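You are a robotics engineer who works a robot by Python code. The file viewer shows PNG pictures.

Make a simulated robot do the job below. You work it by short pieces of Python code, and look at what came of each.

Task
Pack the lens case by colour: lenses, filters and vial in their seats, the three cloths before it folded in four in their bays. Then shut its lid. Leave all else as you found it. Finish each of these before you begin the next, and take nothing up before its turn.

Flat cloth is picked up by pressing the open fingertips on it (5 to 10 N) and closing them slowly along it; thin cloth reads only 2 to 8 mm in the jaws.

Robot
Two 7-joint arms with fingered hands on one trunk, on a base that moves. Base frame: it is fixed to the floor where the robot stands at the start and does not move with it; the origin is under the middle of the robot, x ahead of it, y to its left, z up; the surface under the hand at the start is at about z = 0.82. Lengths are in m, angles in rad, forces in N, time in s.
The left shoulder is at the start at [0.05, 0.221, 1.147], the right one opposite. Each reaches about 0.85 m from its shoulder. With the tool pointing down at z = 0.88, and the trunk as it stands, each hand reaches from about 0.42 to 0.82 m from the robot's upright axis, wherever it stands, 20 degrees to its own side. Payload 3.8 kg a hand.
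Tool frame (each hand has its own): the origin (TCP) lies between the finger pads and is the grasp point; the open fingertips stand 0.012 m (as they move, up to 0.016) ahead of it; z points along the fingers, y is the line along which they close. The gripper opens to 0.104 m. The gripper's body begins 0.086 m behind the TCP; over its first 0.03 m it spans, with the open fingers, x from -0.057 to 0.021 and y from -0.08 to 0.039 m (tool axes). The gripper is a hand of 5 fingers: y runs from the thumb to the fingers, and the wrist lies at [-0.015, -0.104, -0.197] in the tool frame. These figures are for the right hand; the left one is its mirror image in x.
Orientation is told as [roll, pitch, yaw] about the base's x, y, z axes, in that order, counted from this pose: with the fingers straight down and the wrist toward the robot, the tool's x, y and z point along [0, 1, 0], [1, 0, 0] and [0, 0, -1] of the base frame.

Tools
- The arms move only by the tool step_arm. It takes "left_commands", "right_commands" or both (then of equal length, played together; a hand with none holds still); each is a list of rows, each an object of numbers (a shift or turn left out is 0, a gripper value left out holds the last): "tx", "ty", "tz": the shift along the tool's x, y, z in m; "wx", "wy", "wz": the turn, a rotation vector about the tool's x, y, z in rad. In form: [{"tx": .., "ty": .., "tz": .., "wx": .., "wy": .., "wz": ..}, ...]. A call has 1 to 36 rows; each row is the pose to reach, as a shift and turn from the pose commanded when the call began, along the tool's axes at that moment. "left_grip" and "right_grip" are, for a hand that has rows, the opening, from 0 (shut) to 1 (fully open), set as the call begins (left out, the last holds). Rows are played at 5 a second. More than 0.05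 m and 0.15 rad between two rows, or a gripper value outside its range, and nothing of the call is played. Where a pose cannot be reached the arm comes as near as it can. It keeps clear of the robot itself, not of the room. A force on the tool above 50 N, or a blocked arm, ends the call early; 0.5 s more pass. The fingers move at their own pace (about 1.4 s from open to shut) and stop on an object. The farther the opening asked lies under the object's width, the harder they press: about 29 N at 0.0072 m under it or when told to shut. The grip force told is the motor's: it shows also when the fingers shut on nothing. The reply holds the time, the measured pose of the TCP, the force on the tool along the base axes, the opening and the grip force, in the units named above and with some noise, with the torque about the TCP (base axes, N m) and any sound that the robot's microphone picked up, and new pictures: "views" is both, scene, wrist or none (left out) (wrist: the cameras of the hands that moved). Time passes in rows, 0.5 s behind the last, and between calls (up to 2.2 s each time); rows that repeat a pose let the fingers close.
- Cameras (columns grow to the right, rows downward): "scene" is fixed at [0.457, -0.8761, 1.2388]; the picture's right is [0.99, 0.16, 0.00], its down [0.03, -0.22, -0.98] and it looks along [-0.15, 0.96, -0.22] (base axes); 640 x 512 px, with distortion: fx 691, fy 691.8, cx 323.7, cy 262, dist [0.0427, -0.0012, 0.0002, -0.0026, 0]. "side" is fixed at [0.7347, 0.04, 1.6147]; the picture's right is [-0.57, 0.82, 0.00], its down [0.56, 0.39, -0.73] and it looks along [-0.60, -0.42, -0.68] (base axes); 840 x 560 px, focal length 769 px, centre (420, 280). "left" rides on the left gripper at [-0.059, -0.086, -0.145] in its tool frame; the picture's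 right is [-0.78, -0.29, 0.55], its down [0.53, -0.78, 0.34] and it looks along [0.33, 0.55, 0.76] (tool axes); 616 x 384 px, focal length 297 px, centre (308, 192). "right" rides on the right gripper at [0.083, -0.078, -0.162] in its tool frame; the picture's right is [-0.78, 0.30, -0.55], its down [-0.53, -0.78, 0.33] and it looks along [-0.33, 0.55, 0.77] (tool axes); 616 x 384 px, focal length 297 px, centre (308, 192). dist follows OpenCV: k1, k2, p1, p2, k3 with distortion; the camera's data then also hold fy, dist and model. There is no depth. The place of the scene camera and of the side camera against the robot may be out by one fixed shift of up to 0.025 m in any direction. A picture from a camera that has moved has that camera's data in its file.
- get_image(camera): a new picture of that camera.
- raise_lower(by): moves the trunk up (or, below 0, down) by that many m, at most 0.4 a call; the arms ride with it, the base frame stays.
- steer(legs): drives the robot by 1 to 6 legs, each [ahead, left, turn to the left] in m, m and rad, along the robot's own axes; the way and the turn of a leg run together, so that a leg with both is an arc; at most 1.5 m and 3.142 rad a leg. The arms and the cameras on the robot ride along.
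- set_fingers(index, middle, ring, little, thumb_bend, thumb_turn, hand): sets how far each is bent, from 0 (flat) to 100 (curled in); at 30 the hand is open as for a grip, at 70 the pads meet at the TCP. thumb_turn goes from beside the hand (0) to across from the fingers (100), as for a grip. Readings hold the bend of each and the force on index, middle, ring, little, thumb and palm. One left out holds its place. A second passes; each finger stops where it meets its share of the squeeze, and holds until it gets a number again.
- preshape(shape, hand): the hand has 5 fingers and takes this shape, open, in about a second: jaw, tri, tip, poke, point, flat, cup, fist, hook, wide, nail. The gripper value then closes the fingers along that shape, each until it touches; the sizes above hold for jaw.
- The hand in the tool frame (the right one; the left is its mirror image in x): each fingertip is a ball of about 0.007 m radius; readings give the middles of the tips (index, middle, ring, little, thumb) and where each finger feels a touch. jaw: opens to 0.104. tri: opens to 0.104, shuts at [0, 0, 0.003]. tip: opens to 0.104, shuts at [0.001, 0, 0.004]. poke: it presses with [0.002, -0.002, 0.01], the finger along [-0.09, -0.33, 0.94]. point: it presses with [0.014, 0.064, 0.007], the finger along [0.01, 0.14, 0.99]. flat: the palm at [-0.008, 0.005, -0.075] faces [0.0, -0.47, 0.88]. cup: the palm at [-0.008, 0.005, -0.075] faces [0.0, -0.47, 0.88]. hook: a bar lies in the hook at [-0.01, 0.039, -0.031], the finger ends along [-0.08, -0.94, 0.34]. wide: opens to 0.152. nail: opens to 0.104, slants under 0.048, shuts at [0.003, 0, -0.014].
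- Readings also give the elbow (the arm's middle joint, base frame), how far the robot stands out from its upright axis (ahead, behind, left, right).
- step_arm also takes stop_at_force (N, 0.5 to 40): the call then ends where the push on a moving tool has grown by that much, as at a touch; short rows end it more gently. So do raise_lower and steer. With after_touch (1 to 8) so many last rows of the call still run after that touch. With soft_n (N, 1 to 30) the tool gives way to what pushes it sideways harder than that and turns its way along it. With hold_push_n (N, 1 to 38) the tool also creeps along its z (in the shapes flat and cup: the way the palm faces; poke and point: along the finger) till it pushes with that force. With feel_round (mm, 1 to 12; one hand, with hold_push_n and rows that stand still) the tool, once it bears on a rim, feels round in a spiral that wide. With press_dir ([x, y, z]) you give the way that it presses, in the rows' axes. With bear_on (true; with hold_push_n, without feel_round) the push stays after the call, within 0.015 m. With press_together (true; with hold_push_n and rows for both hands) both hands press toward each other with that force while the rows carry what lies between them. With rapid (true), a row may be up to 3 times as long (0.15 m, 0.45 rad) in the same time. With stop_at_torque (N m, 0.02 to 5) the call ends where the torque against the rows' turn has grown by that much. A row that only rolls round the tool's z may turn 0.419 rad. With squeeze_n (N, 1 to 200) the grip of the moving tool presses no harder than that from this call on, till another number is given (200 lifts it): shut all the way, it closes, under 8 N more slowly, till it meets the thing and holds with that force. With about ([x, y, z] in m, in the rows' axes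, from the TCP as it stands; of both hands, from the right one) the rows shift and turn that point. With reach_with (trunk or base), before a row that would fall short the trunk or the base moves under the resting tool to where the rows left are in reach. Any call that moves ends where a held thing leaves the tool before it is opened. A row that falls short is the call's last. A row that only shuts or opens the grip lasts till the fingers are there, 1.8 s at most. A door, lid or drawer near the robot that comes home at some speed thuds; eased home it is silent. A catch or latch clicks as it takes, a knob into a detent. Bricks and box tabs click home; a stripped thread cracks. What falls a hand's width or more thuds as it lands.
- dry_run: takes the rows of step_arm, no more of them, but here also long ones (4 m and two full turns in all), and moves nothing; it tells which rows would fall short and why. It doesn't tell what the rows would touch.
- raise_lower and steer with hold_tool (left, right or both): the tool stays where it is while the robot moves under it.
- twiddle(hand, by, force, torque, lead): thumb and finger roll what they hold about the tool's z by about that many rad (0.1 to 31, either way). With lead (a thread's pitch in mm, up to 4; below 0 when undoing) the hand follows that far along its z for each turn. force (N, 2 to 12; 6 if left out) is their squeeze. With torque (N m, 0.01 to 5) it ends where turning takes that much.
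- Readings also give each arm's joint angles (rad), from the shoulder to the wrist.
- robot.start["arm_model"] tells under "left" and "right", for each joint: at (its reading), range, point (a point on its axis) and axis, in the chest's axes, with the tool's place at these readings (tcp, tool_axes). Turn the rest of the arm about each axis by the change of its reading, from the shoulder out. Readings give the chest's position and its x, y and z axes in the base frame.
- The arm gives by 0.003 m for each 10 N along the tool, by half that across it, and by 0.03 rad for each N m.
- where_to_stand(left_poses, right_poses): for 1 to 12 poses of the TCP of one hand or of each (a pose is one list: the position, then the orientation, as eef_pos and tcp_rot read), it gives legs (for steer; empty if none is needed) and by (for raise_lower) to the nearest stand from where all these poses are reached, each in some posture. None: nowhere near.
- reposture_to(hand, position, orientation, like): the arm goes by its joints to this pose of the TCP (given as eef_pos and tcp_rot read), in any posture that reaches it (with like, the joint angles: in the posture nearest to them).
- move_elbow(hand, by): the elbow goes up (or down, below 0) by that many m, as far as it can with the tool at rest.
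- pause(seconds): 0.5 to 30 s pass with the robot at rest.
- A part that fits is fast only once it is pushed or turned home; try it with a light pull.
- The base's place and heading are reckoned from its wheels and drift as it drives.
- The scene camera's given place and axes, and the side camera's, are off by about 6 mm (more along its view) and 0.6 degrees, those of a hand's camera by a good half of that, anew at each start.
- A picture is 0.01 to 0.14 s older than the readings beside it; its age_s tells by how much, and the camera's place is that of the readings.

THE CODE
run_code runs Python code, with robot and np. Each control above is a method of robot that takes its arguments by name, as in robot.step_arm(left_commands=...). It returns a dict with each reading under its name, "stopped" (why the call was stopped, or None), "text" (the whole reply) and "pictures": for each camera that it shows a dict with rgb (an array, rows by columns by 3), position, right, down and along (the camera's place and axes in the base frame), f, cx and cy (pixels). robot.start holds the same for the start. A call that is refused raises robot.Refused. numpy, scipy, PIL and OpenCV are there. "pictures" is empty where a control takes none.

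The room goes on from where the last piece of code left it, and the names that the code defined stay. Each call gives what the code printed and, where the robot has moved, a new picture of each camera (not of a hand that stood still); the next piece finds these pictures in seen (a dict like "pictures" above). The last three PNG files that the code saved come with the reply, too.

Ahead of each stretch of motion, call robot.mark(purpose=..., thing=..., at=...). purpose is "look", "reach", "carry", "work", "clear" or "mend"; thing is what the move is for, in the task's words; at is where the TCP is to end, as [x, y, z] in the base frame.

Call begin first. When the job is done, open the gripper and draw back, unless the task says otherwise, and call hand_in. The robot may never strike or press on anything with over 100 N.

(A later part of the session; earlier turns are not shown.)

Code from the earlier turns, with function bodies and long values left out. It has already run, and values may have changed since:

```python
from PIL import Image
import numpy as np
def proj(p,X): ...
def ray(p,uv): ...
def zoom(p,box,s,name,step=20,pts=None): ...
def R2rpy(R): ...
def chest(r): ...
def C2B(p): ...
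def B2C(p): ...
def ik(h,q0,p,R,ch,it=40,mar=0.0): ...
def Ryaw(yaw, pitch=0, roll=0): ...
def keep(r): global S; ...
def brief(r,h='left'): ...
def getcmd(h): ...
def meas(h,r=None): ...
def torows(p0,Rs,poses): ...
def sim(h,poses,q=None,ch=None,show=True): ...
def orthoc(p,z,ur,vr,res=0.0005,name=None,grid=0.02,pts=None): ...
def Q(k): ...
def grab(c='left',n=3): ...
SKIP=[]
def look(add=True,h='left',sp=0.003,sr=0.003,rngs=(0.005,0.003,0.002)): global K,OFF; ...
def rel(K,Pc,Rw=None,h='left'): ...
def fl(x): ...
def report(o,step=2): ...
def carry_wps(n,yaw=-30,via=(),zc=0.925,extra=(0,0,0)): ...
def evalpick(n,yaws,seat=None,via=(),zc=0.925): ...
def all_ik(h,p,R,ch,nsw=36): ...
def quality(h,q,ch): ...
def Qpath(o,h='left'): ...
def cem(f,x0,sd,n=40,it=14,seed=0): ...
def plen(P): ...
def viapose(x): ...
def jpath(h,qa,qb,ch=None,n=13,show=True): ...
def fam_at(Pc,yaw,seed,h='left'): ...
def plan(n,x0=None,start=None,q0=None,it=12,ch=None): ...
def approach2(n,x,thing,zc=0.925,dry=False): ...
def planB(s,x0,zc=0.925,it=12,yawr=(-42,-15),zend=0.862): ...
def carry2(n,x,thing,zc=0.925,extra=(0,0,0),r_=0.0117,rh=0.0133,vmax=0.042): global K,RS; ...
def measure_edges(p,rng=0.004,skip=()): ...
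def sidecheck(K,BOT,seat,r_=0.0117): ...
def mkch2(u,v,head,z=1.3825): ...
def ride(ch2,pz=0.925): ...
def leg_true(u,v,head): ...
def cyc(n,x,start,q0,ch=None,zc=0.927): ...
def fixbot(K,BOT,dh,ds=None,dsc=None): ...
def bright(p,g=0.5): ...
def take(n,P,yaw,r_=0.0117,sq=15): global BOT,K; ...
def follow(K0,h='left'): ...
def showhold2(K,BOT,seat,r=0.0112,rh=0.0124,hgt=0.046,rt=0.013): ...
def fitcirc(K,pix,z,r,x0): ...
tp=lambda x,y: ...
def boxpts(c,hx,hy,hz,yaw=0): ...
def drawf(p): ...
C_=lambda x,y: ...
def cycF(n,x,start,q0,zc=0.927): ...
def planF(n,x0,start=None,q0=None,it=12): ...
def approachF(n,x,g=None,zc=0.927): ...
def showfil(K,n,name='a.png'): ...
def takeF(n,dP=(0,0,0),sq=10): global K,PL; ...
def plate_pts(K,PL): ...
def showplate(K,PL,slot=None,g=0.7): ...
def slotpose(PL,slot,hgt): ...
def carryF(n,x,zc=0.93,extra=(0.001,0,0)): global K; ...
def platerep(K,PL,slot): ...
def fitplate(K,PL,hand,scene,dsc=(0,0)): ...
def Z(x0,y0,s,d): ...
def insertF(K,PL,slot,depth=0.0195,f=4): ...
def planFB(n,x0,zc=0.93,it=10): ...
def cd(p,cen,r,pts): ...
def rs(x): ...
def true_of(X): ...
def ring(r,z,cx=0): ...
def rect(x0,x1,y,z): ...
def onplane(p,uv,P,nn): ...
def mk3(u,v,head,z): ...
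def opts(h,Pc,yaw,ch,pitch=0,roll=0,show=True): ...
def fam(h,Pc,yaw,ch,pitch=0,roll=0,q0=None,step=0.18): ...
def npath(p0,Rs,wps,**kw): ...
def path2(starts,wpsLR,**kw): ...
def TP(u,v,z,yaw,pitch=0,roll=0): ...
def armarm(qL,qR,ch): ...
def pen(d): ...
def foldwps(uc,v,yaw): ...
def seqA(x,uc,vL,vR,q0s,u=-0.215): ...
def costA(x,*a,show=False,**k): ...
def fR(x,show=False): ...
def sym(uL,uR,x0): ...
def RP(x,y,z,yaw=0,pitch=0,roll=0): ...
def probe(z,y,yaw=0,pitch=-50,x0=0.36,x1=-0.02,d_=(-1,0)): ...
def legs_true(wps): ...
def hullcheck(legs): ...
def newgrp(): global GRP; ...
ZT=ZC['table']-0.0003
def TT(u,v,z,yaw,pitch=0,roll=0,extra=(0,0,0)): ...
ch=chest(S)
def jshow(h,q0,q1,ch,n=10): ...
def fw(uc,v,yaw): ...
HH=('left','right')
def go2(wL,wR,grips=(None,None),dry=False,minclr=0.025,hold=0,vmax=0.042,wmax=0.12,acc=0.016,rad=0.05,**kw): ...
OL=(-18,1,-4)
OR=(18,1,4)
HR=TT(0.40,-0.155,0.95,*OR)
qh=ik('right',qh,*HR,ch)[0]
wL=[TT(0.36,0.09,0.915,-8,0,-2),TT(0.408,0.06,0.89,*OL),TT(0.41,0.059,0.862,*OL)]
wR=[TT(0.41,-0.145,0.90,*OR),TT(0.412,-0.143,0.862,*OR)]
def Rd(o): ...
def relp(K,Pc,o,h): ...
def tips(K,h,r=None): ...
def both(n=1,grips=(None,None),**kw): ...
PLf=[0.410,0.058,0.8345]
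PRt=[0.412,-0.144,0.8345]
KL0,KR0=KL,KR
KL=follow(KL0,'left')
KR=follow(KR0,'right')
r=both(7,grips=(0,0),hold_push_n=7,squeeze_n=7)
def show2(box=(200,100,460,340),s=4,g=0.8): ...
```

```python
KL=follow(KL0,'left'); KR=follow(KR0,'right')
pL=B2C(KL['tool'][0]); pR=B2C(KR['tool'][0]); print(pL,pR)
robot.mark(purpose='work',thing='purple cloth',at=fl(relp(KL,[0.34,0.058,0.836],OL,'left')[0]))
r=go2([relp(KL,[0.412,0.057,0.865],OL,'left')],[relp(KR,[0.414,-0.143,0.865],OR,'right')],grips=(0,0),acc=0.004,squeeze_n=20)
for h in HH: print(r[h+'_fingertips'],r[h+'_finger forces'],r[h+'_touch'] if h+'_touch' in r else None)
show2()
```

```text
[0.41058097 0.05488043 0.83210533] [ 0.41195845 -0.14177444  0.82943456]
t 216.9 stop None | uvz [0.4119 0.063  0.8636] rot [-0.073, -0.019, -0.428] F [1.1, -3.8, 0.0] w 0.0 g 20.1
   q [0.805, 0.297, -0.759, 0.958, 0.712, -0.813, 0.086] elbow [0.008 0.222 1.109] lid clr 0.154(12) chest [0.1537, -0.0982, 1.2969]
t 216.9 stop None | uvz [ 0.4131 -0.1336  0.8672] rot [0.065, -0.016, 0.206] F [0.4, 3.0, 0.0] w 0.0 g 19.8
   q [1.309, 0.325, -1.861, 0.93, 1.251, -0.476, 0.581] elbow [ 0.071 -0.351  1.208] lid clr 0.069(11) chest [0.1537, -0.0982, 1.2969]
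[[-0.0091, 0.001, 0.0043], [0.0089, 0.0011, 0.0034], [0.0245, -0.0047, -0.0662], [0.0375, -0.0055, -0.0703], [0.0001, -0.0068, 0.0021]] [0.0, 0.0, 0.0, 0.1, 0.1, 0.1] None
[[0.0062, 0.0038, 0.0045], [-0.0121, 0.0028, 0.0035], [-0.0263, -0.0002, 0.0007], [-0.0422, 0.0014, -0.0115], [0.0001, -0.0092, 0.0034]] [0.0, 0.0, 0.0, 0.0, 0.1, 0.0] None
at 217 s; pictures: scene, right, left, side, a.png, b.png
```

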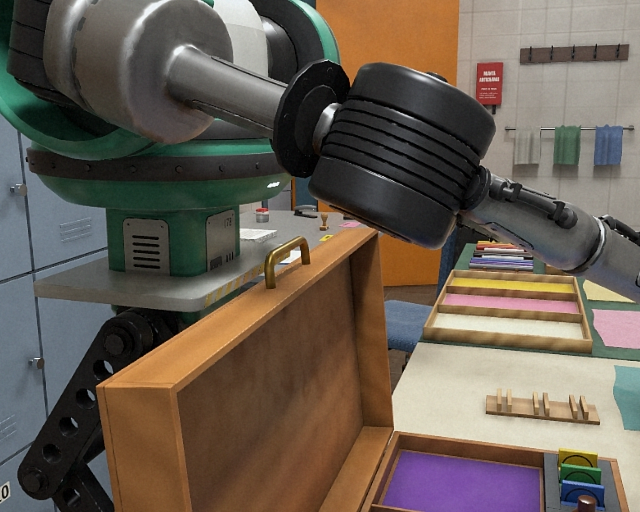

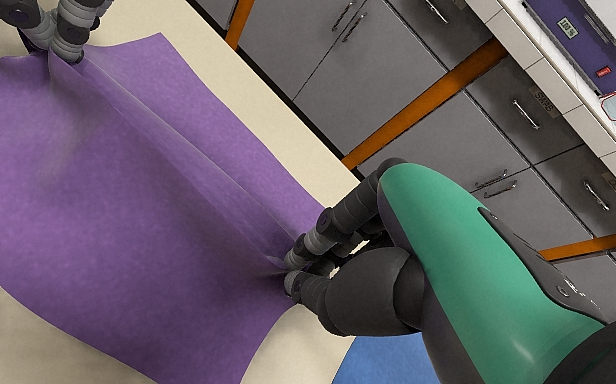

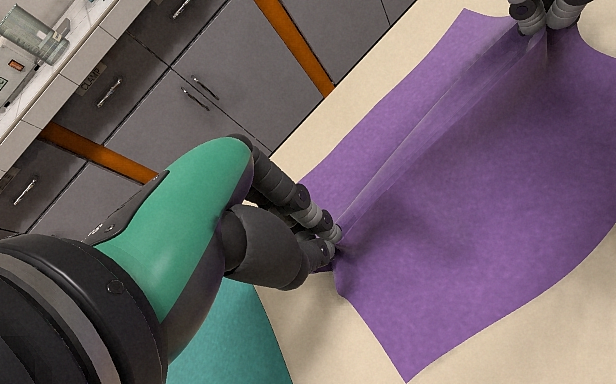

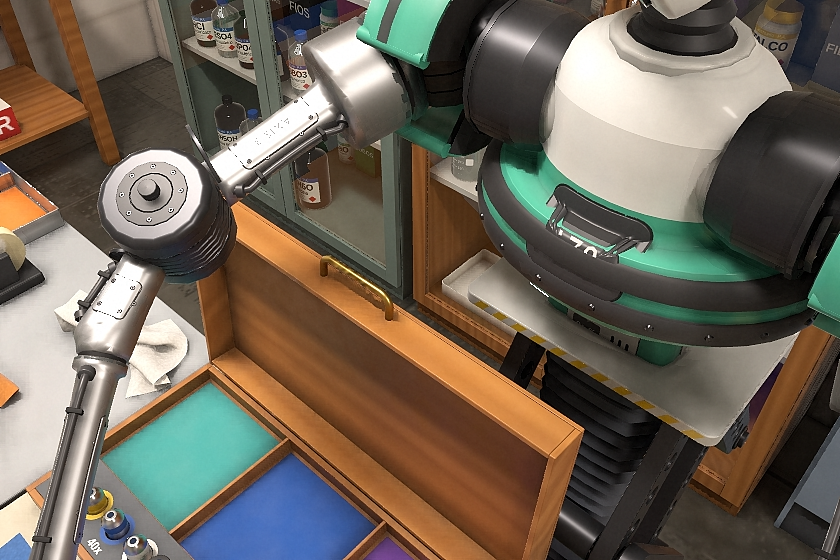

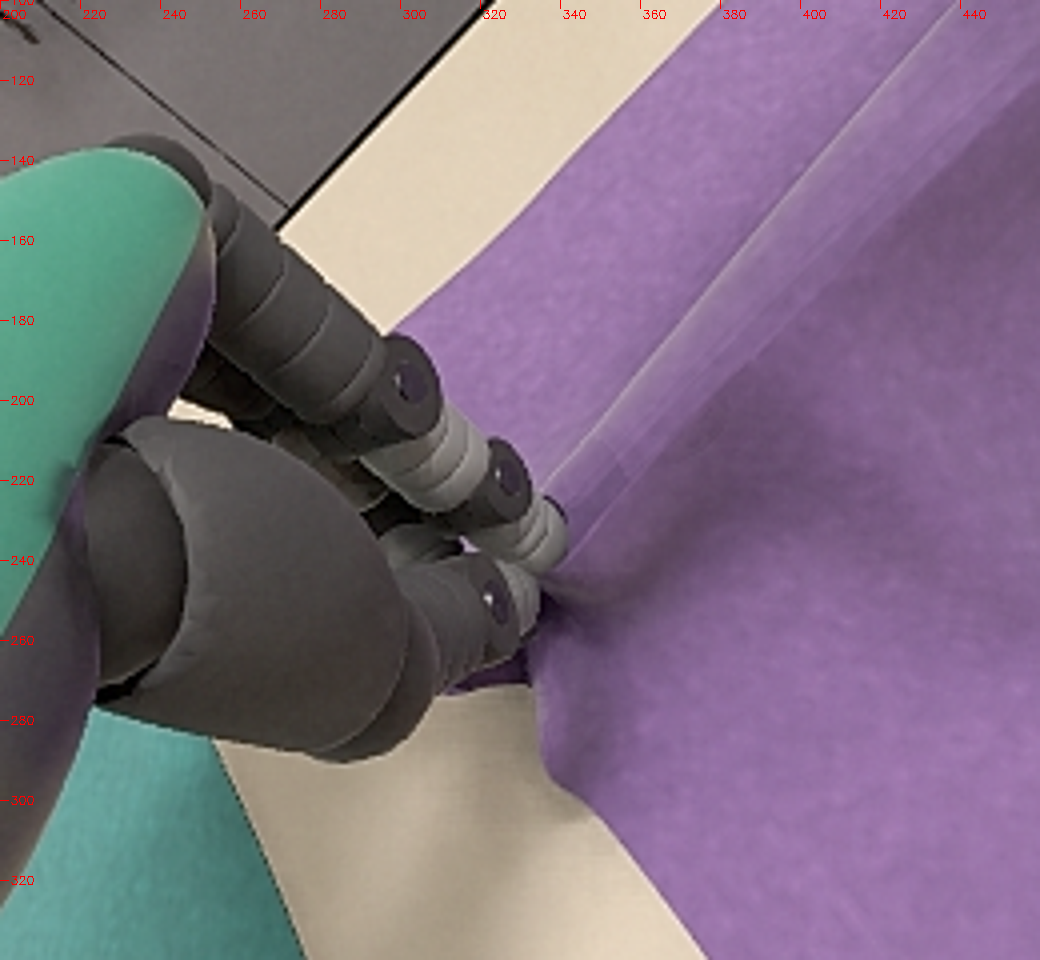

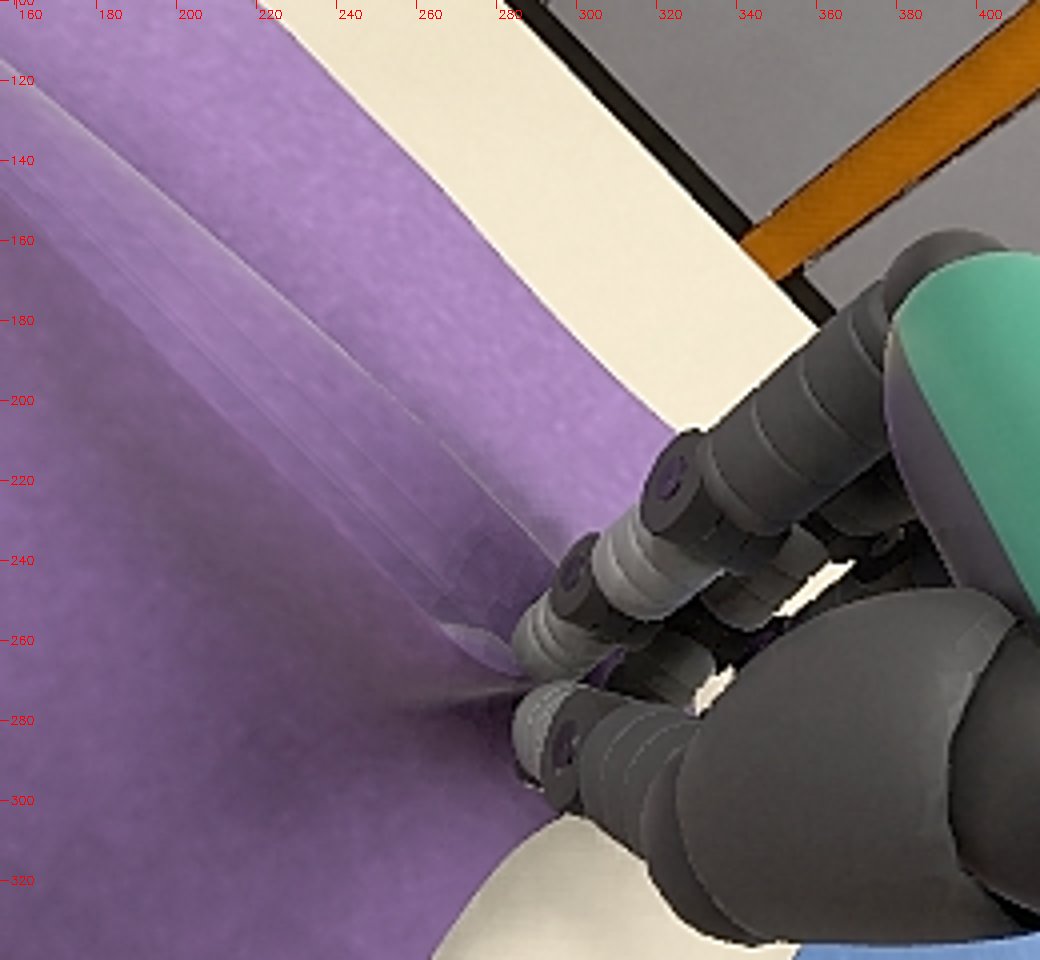

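```python
vL,vR=0.0545,-0.1405
r=go2([relp(KL,[0.42,vL,0.91],OL,'left'),relp(KL,[0.465,vL,0.965],OL,'left')],[relp(KR,[0.422,vR,0.91],OR,'right'),relp(KR,[0.467,vR,0.965],OR,'right')],acc=0.006,vmax=0.025,rad=0.04)
KL=follow(KL0,'left'); KR=follow(KR0,'right')
def big(K_,name,g=0.8,pts=None): zoom(bright(Q(K_),g),(0,0,616,384),2,name,50,None if pts is None else proj(Q(K_),C2B(np.array(pts))))
G=[[0.466,v,z] for v in (0.08,-0.043,-0.166) for z in np.arange(0.82,0.96,0.02)]
big(KL,'a.png',pts=G); big(KR,'b.png',pts=G)
```

```text
t 219.5 stop None | uvz [0.464  0.0618 0.9638] rot [-0.075, -0.019, -0.429] F [0.2, -0.5, -0.2] w 0.0 g 20.2
   q [1.04, 0.215, -0.714, 0.791, 0.775, -0.951, 0.0] elbow [0.049 0.2   1.165] lid clr 0.149(12) chest [0.1538, -0.0982, 1.2985]
t 219.5 stop None | uvz [ 0.4654 -0.1293  0.9665] rot [0.063, -0.014, 0.204] F [0.4, -0.1, -0.4] w 0.0 g 19.7
   q [1.417, 0.236, -1.721, 0.742, 1.482, -0.66, 0.279] elbow [ 0.083 -0.325  1.243] lid clr 0.095(2) chest [0.1538, -0.0982, 1.2985]
at 220 s; pictures: scene, right, left, side, a.png, b.png
```

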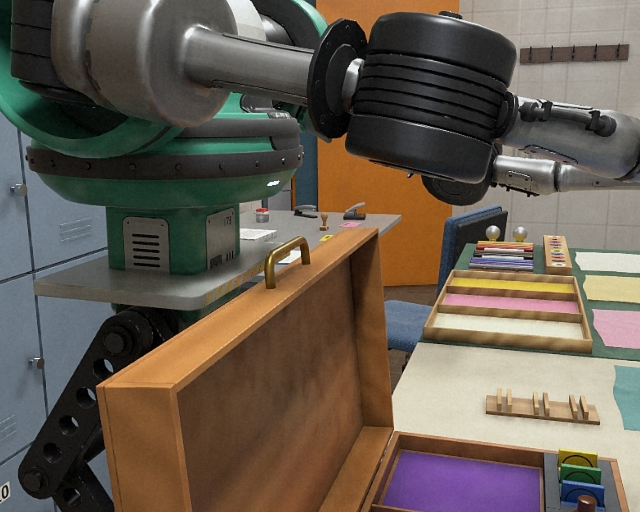

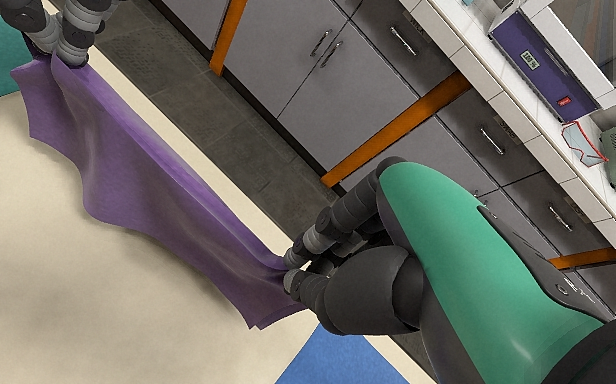

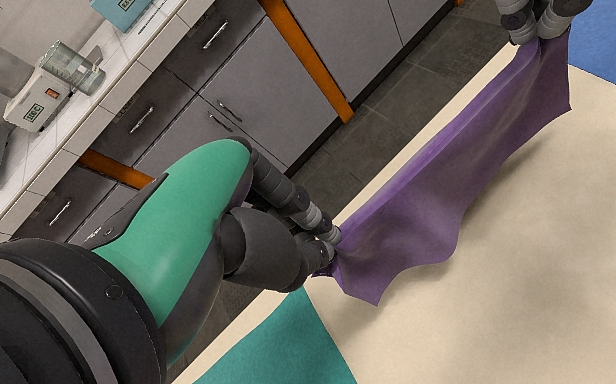

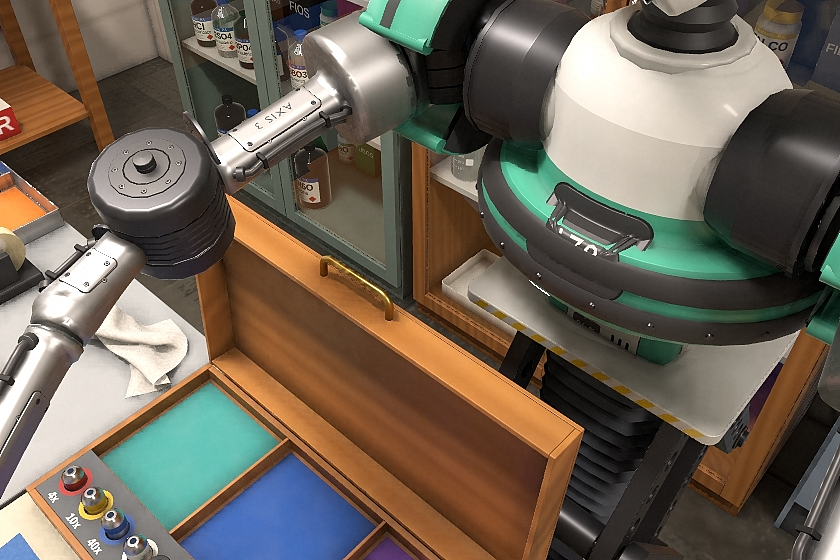

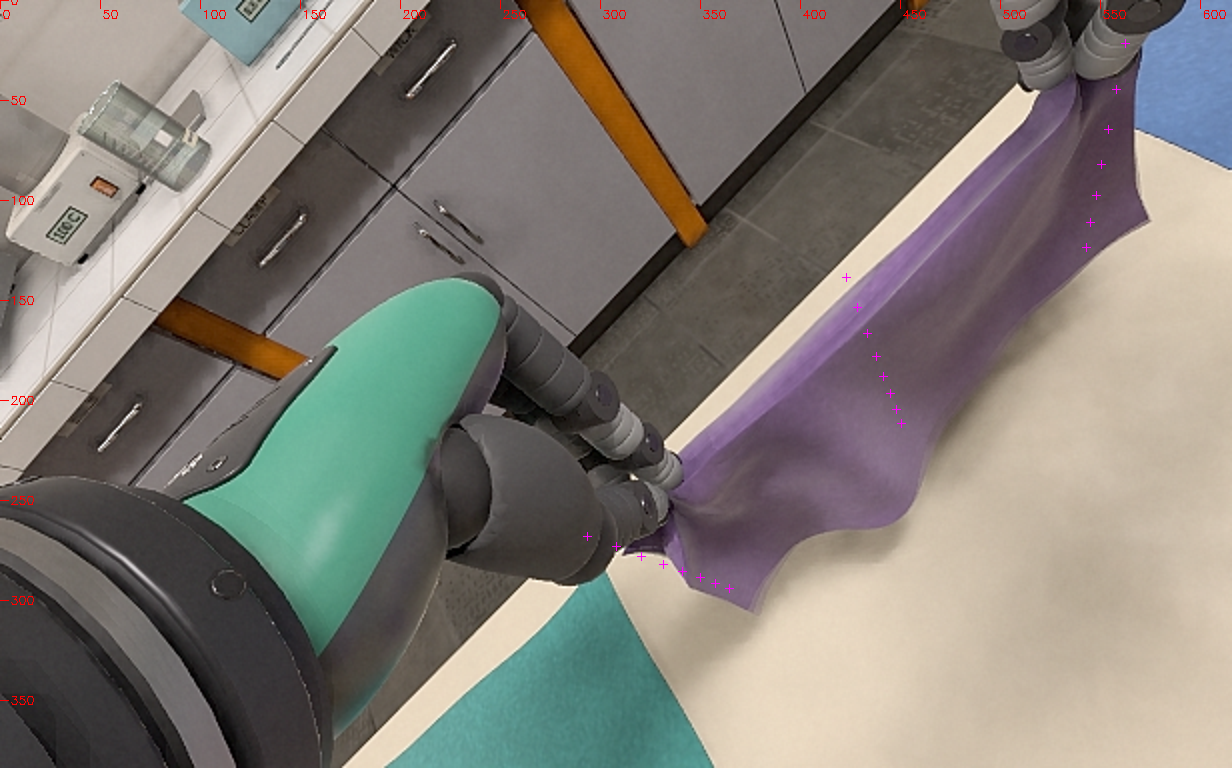

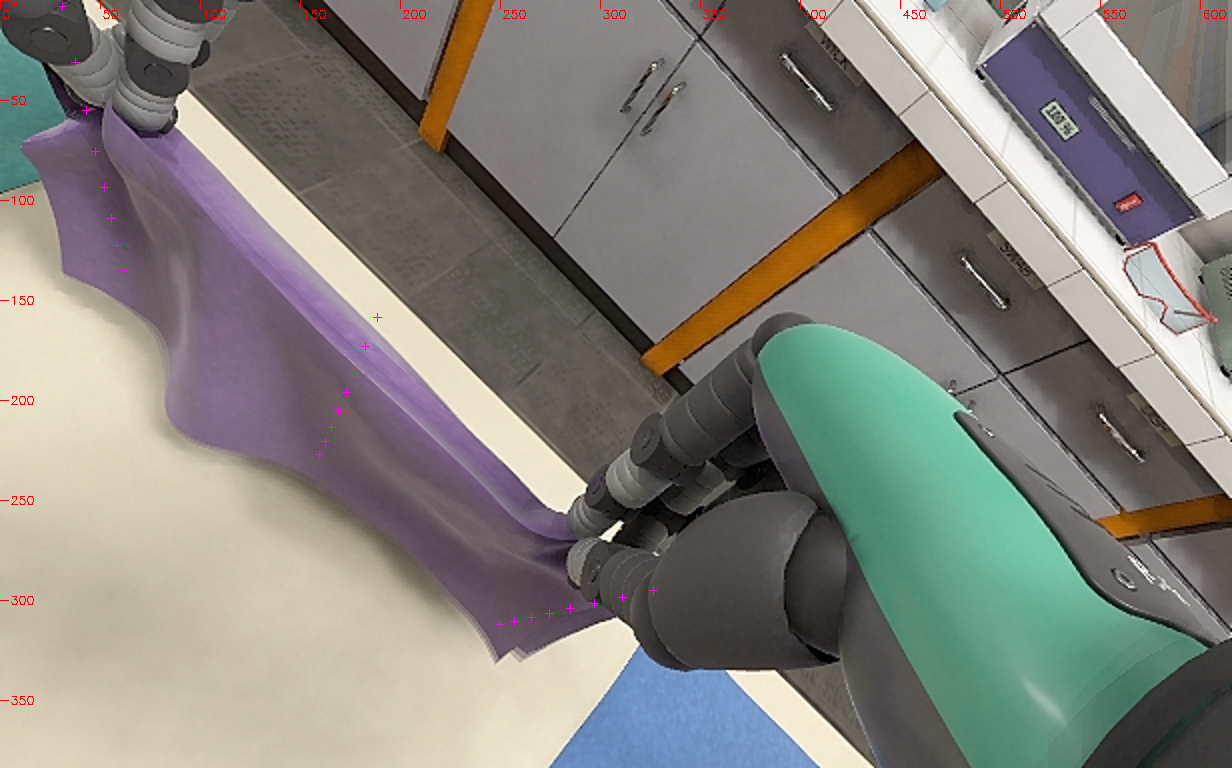

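```python
def tri2(a,b,KA=None,KB=None):
    c1,d1=ray(Q(KA or KL),a); c2,d2=ray(Q(KB or KR),b); t=np.linalg.lstsq(np.c_[d1,-d2],c2-c1,rcond=None)[0]; X1,X2=c1+d1*t[0],c2+d2*t[1]
    return np.round(B2C((X1+X2)/2),4),round(float(np.linalg.norm(X1-X2))*1e3,1)
for a,b in [((377,306),(32,136)),((453,257),(88,215)),((575,110),(248,331)),((345,293),(11,73))]: print(tri2(a,b))
```

```text
(array([0.4406, 0.0721, 0.8503]), 0.5)
(array([ 0.4252, -0.0068,  0.8565]), 0.2)
(array([ 0.443 , -0.1659,  0.8569]), 0.5)
(array([0.4414, 0.0701, 0.925 ]), 0.1)
at 220 s; pictures: none, as the robot has not moved
```

```python
def oo(o,p): return (o[0],p,o[2])
prof=[(0.452,0.940,1),(0.42,0.928,2),(0.388,0.910,4),(0.352,0.872,6),(0.322,0.838,6)]
wL=[relp(KL,[u,vL+0.0005,z],oo(OL,p),'left') for u,z,p in prof]; wR=[relp(KR,[u+0.001,vR-0.0005,z],oo(OR,p),'right') for u,z,p in prof]
go2(wL,wR,dry=True,acc=0.005,vmax=0.016,rad=0.02)
r=go2(wL,wR,acc=0.005,vmax=0.016,rad=0.02)
SKIP=list(SKIP)+['purplec']
KL=look(False,'left'); KR=look(False,'right')
big(KL,'a.png'); big(KR,'b.png')
```

```text
left {'clr': 3.31, 'q6': 1.68, 'lim': 2.48, 'elb': 2.17, 'dq': 2.94, 'err': 1.49} rows 16 [ 0.46  0.5  -0.74  1.45  0.49 -0.76  0.35]
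right {'clr': 0.71, 'q6': 1.18, 'lim': 2.57, 'elb': 2.0, 'dq': 2.57, 'err': 1.5} rows 16 [ 1.19  0.58 -1.83  1.43  0.47 -0.55  1.26]
arm-arm 0.031 ['every row is in reach']
t 224.5 stop None | uvz [0.3224 0.0579 0.8365] rot [-0.072, -0.103, -0.426] F [-0.1, -0.6, 0.6] w 0.0 g 19.9
   q [0.475, 0.501, -0.75, 1.45, 0.492, -0.763, 0.356] elbow [-0.074  0.278  1.067] lid clr 0.186(47) chest [0.1535, -0.098, 1.2973]
t 224.5 stop None | uvz [ 0.3219 -0.1336  0.8395] rot [0.068, -0.105, 0.204] F [0.4, 0.4, 0.5] w 0.0 g 19.4
   q [1.197, 0.583, -1.834, 1.44, 0.464, -0.548, 1.269] elbow [ 0.036 -0.423  1.19 ] lid clr 0.032(11) chest [0.1535, -0.098, 1.2973]
pnp n 12 med res 0.14 px d [-2.3 -5.2  4.5 -7.3 -0.3  2.7] sd [0.5 0.6 0.6 3.  2.9 3.8]
true tcp [0.3232 0.0525 0.8369] true-told [ 0.8 -5.4  0.4] tool z in case [ 0.0757 -0.0989 -0.9922]
pnp n 14 med res 0.11 px d [  6.8  -5.2  -6.4  -2.4  -5.  -25.2] sd [0.4 0.5 0.8 3.4 3.  2.1]
true tcp [ 0.3256 -0.1426  0.8371] true-told [ 3.7 -8.9 -2.4] tool z in case [ 0.0784  0.0979 -0.9921]
at 225 s; pictures: scene, right, left, side, a.png, b.png
```

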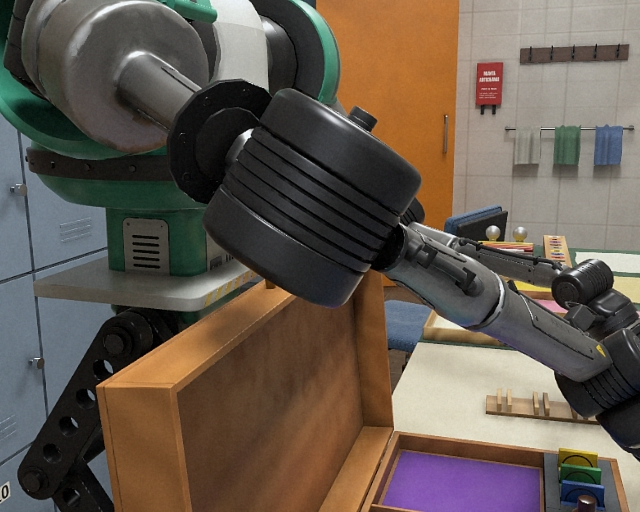

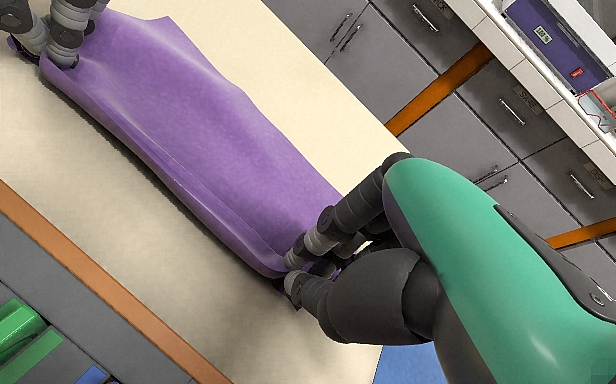

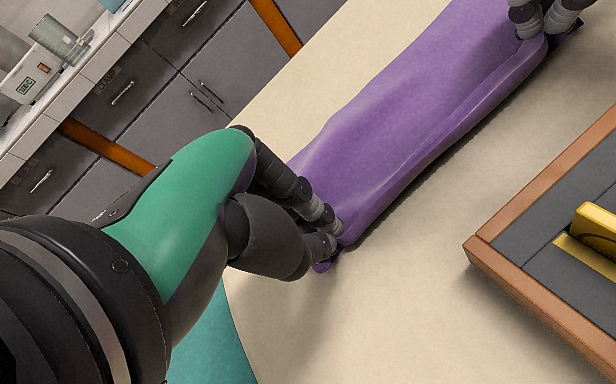

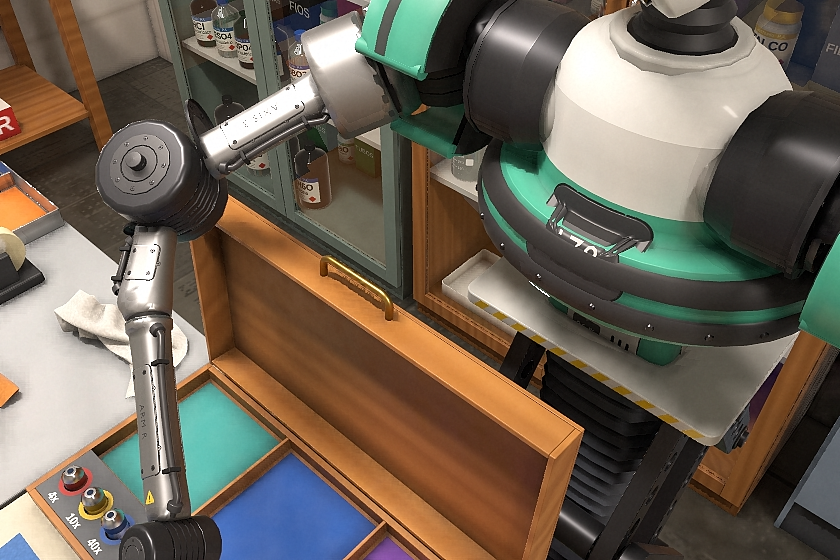

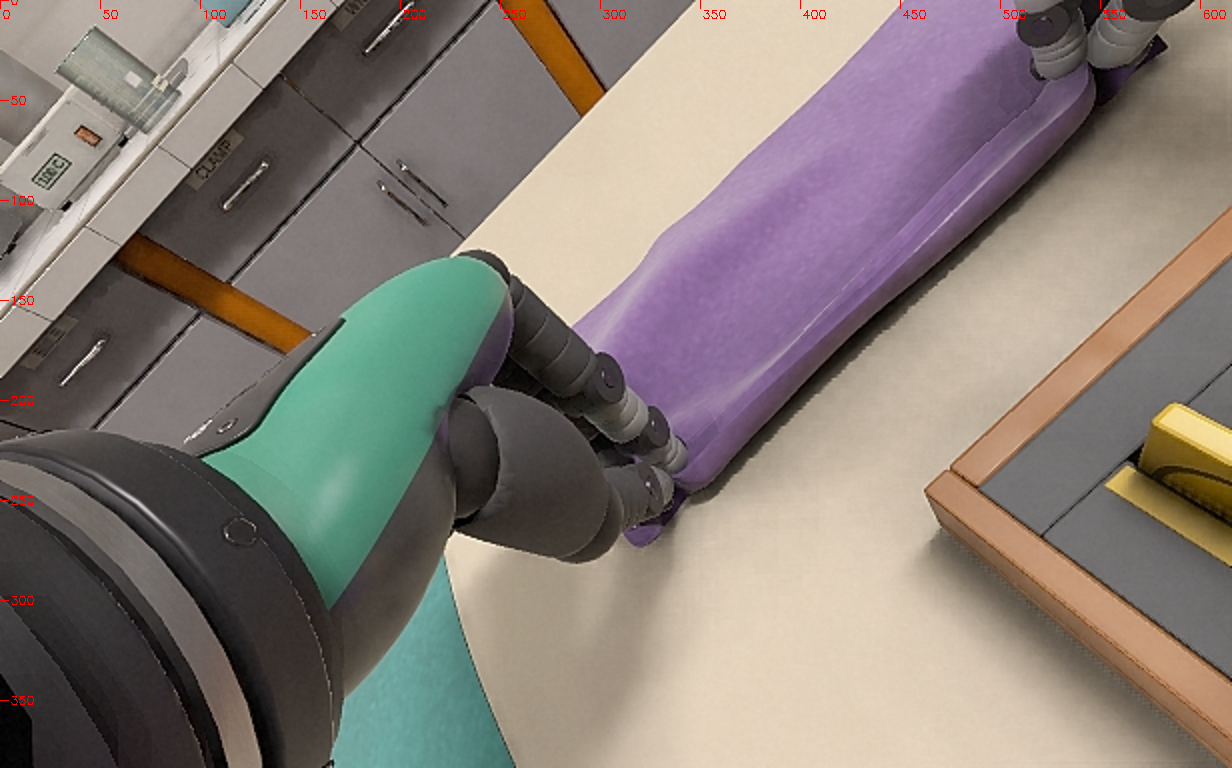

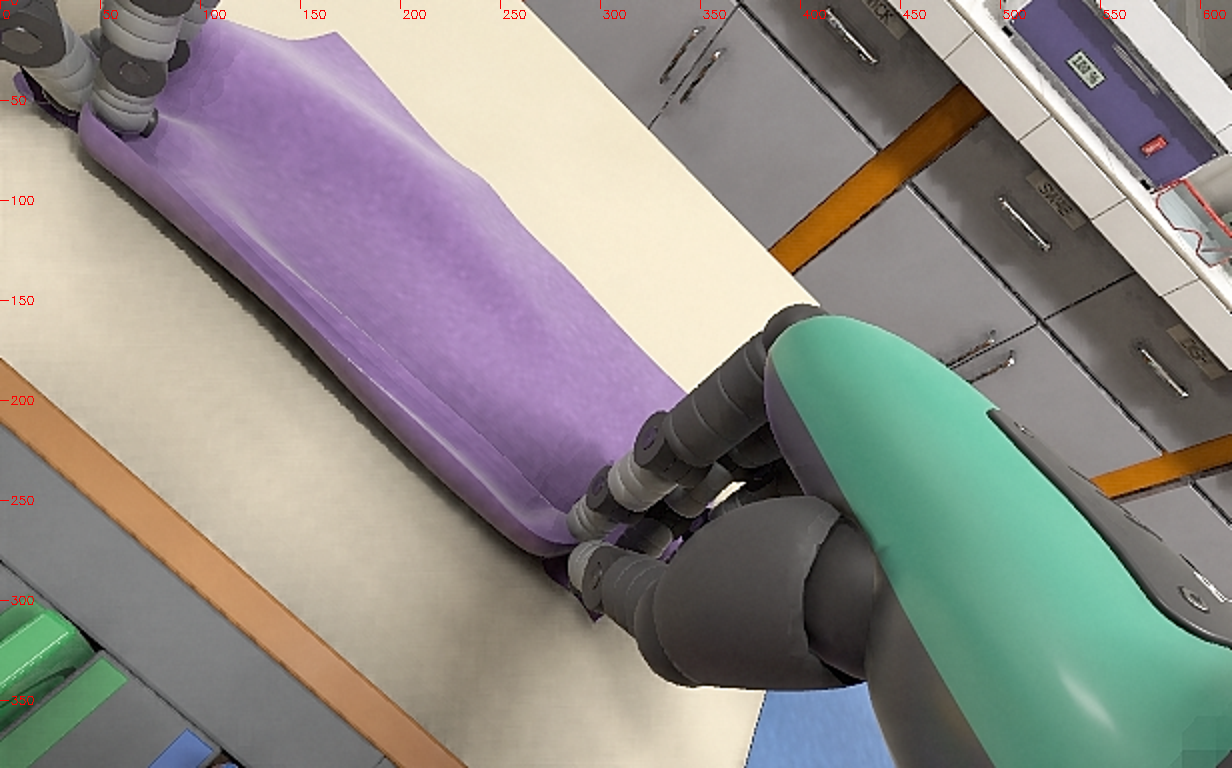

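```python
def orth2(ur,vr,z=None,res=0.0005,Ks=None,name='a.png',pts=None,g=0.8):
    z=ZT+0.003 if z is None else z
    ims=[orthoc(bright(Q(k),g),z,ur,vr,res,None,0.02,pts) for k in (Ks or (KL,KR))]; Image.fromarray(np.vstack(ims)).save(name)
orth2((0.26,0.5),(-0.22,0.14),res=0.0004)
```

```text
at 225 s; pictures: a.png
```

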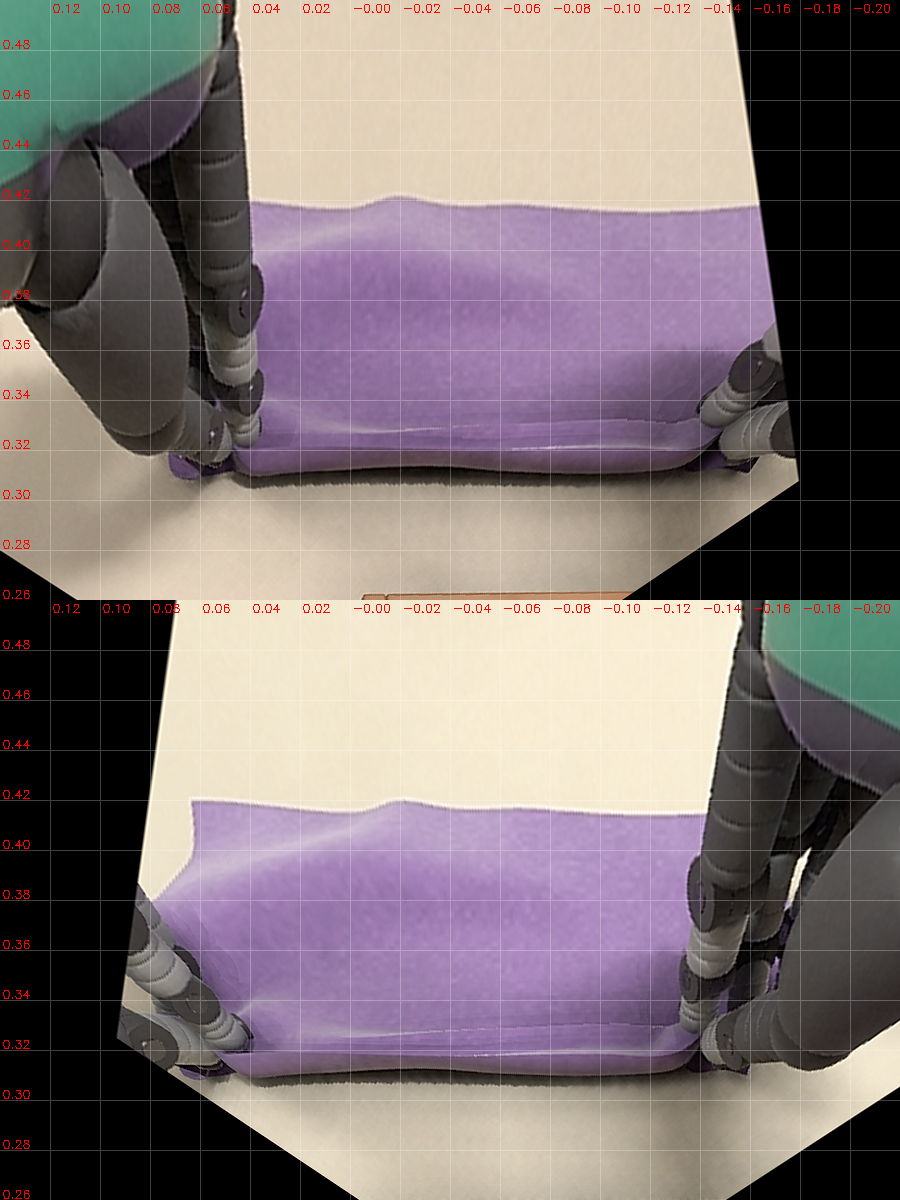

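```python
pr_=grab('right',6); pl_=grab('left',6)
def enh(p,box,s,name,lo=2,hi=99.5):
    im=np.asarray(p['rgb']).astype(float); c=im[box[1]:box[3],box[0]:box[2]]; a,b=np.percentile(c,[lo,hi]); q=dict(p); q['rgb']=np.clip((im-a)/(b-a),0,1)*255; q['rgb']=q['rgb'].astype(np.uint8); zoom(q,box,s,name,20)
enh(pr_,(0,0,300,170),4,'a.png'); enh(pl_,(260,40,470,290),4,'b.png')
print(tri2((332,117),(241,88)))
```

```text
(array([ 0.4154, -0.0192,  0.8258]), 0.3)
at 225 s; pictures: a.png, b.png
```

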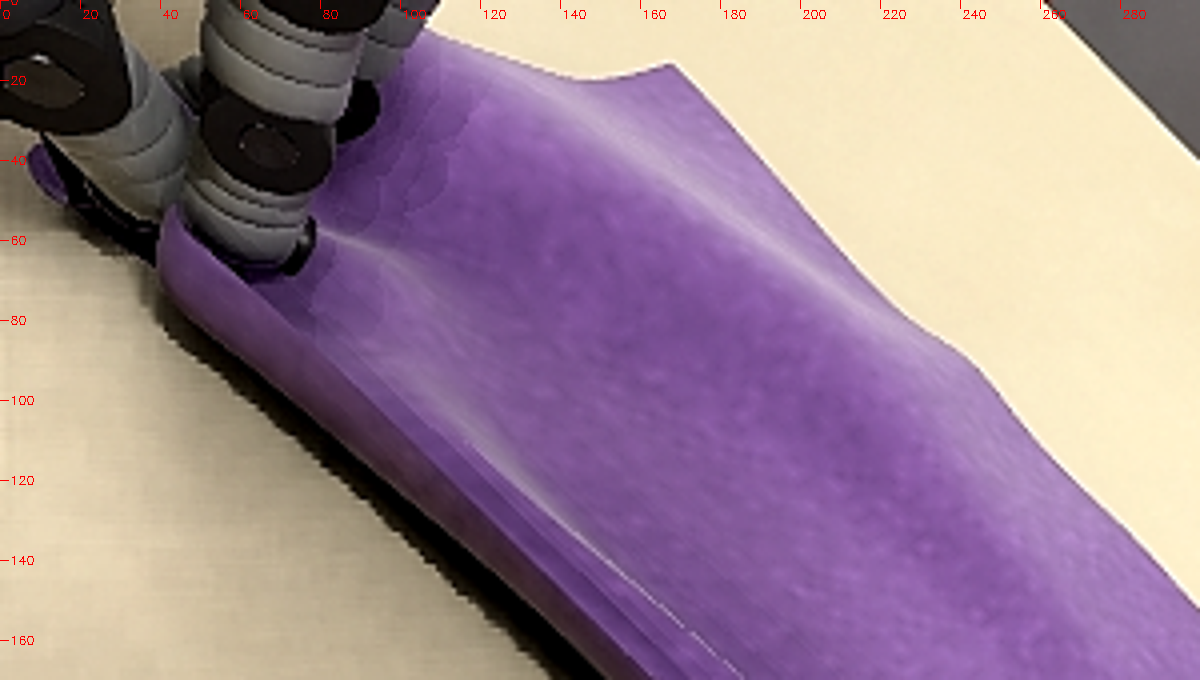

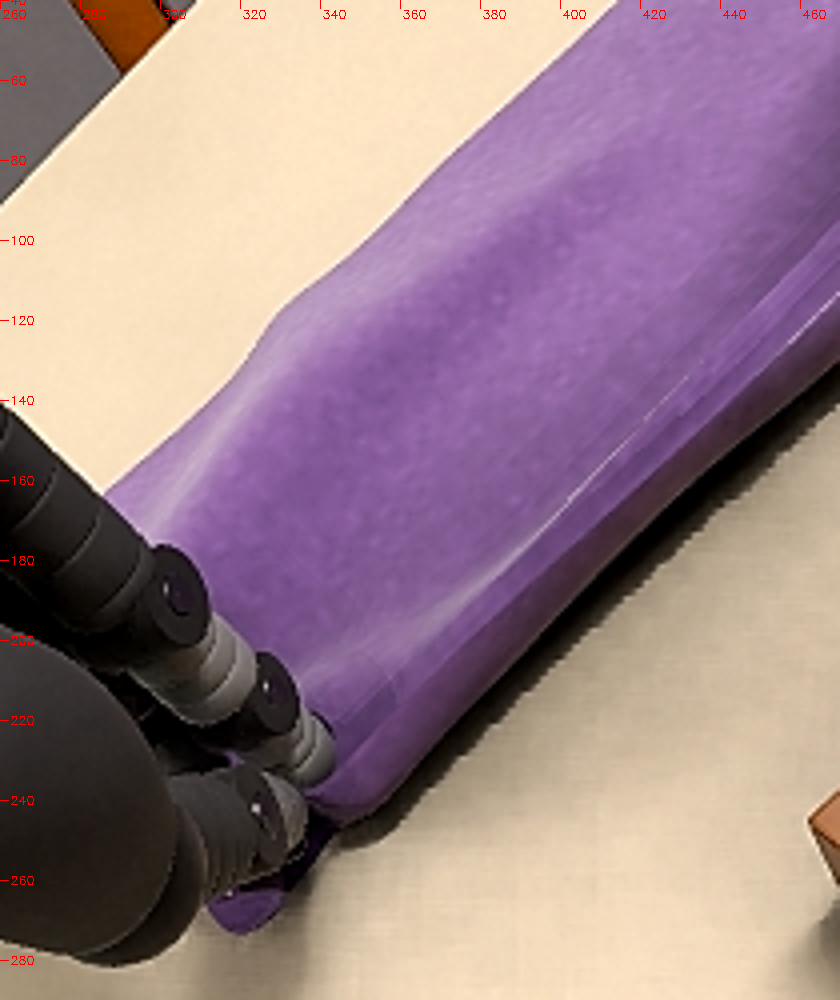

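```python
KL0,KR0=KL,KR
pL=B2C(KL['tool'][0]); pR=B2C(KR['tool'][0]); vL,vR=pL[1]+0.0005,pR[1]; duR=pR[0]-pL[0]
robot.mark(purpose='mend',thing='purple cloth',at=fl(relp(KL,[0.44,vL,0.838],OL,'left')[0]))
def W2(prof): return [relp(KL,[u,vL,z],oo(OL,p),'left') for u,z,p in prof],[relp(KR,[u+duR,vR,z],oo(OR,p),'right') for u,z,p in prof]
lay=[(0.328,0.937,0),(0.358,0.926,0),(0.388,0.905,0),(0.42,0.868,0),(0.443,0.838,0)]
go2(*W2([(0.315,0.90,3),(0.312,0.96,0)]+lay),dry=True,acc=0.005,vmax=0.016,rad=0.02)
r=go2(*W2([(0.315,0.90,3),(0.312,0.958,0)]),acc=0.006,vmax=0.024,rad=0.03)
KL=look(False,'left'); KR=look(False,'right')
big(KL,'a.png'); big(KR,'b.png')
```

```text
left {'clr': 2.35, 'q6': 1.45, 'lim': 1.9, 'elb': 0.84, 'dq': 2.01, 'err': 1.49} rows 22 [ 0.99  0.07 -0.72  0.4   0.85 -0.65 -0.22]
right {'clr': 0.78, 'q6': 1.08, 'lim': 1.77, 'elb': 0.67, 'dq': 1.92, 'err': 1.49} rows 22 [ 1.17  0.04 -1.66  0.35  1.61 -0.49 -0.03]
arm-arm 0.029 ['every row is in reach']
t 226.8 stop None | uvz [0.3108 0.058  0.9574] rot [-0.072, 0.0, -0.435] F [-0.4, -0.5, -0.4] w 0.0 g 19.8
   q [0.609, 0.572, -0.691, 1.707, 0.637, -1.178, 0.389] elbow [-0.05   0.298  1.097] lid clr 0.191(0) chest [0.1536, -0.098, 1.2977]
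t 226.8 stop None | uvz [ 0.3105 -0.1335  0.9602] rot [0.068, -0.002, 0.204] F [0.2, 0.8, 0.0] w 0.0 g 20.3
   q [1.497, 0.686, -1.854, 1.693, 0.911, -0.763, 1.042] elbow [ 0.041 -0.449  1.266] lid clr 0.103(11) chest [0.1536, -0.098, 1.2977]
pnp n 56 med res 0.10 px d [-2.3 -4.9  4.5 -5.8  0.5  0.8] sd [0.8 0.5 0.5 1.5 2.8 1.3]
true tcp [0.311  0.0528 0.9575] true-told [ 0.2 -5.2  0.1] tool z in case [-0.0242 -0.0677 -0.9974]
pnp n 52 med res 0.09 px d [  5.2  -5.1  -5.6   5.7  -4.4 -22.5] sd [0.6 0.7 0.4 2.5 2.3 1.3]
true tcp [ 0.3128 -0.1406  0.9585] true-told [ 2.3 -7.  -1.7] tool z in case [-0.0211  0.0744 -0.997 ]
at 227 s; pictures: scene, right, left, side, a.png, b.png
```

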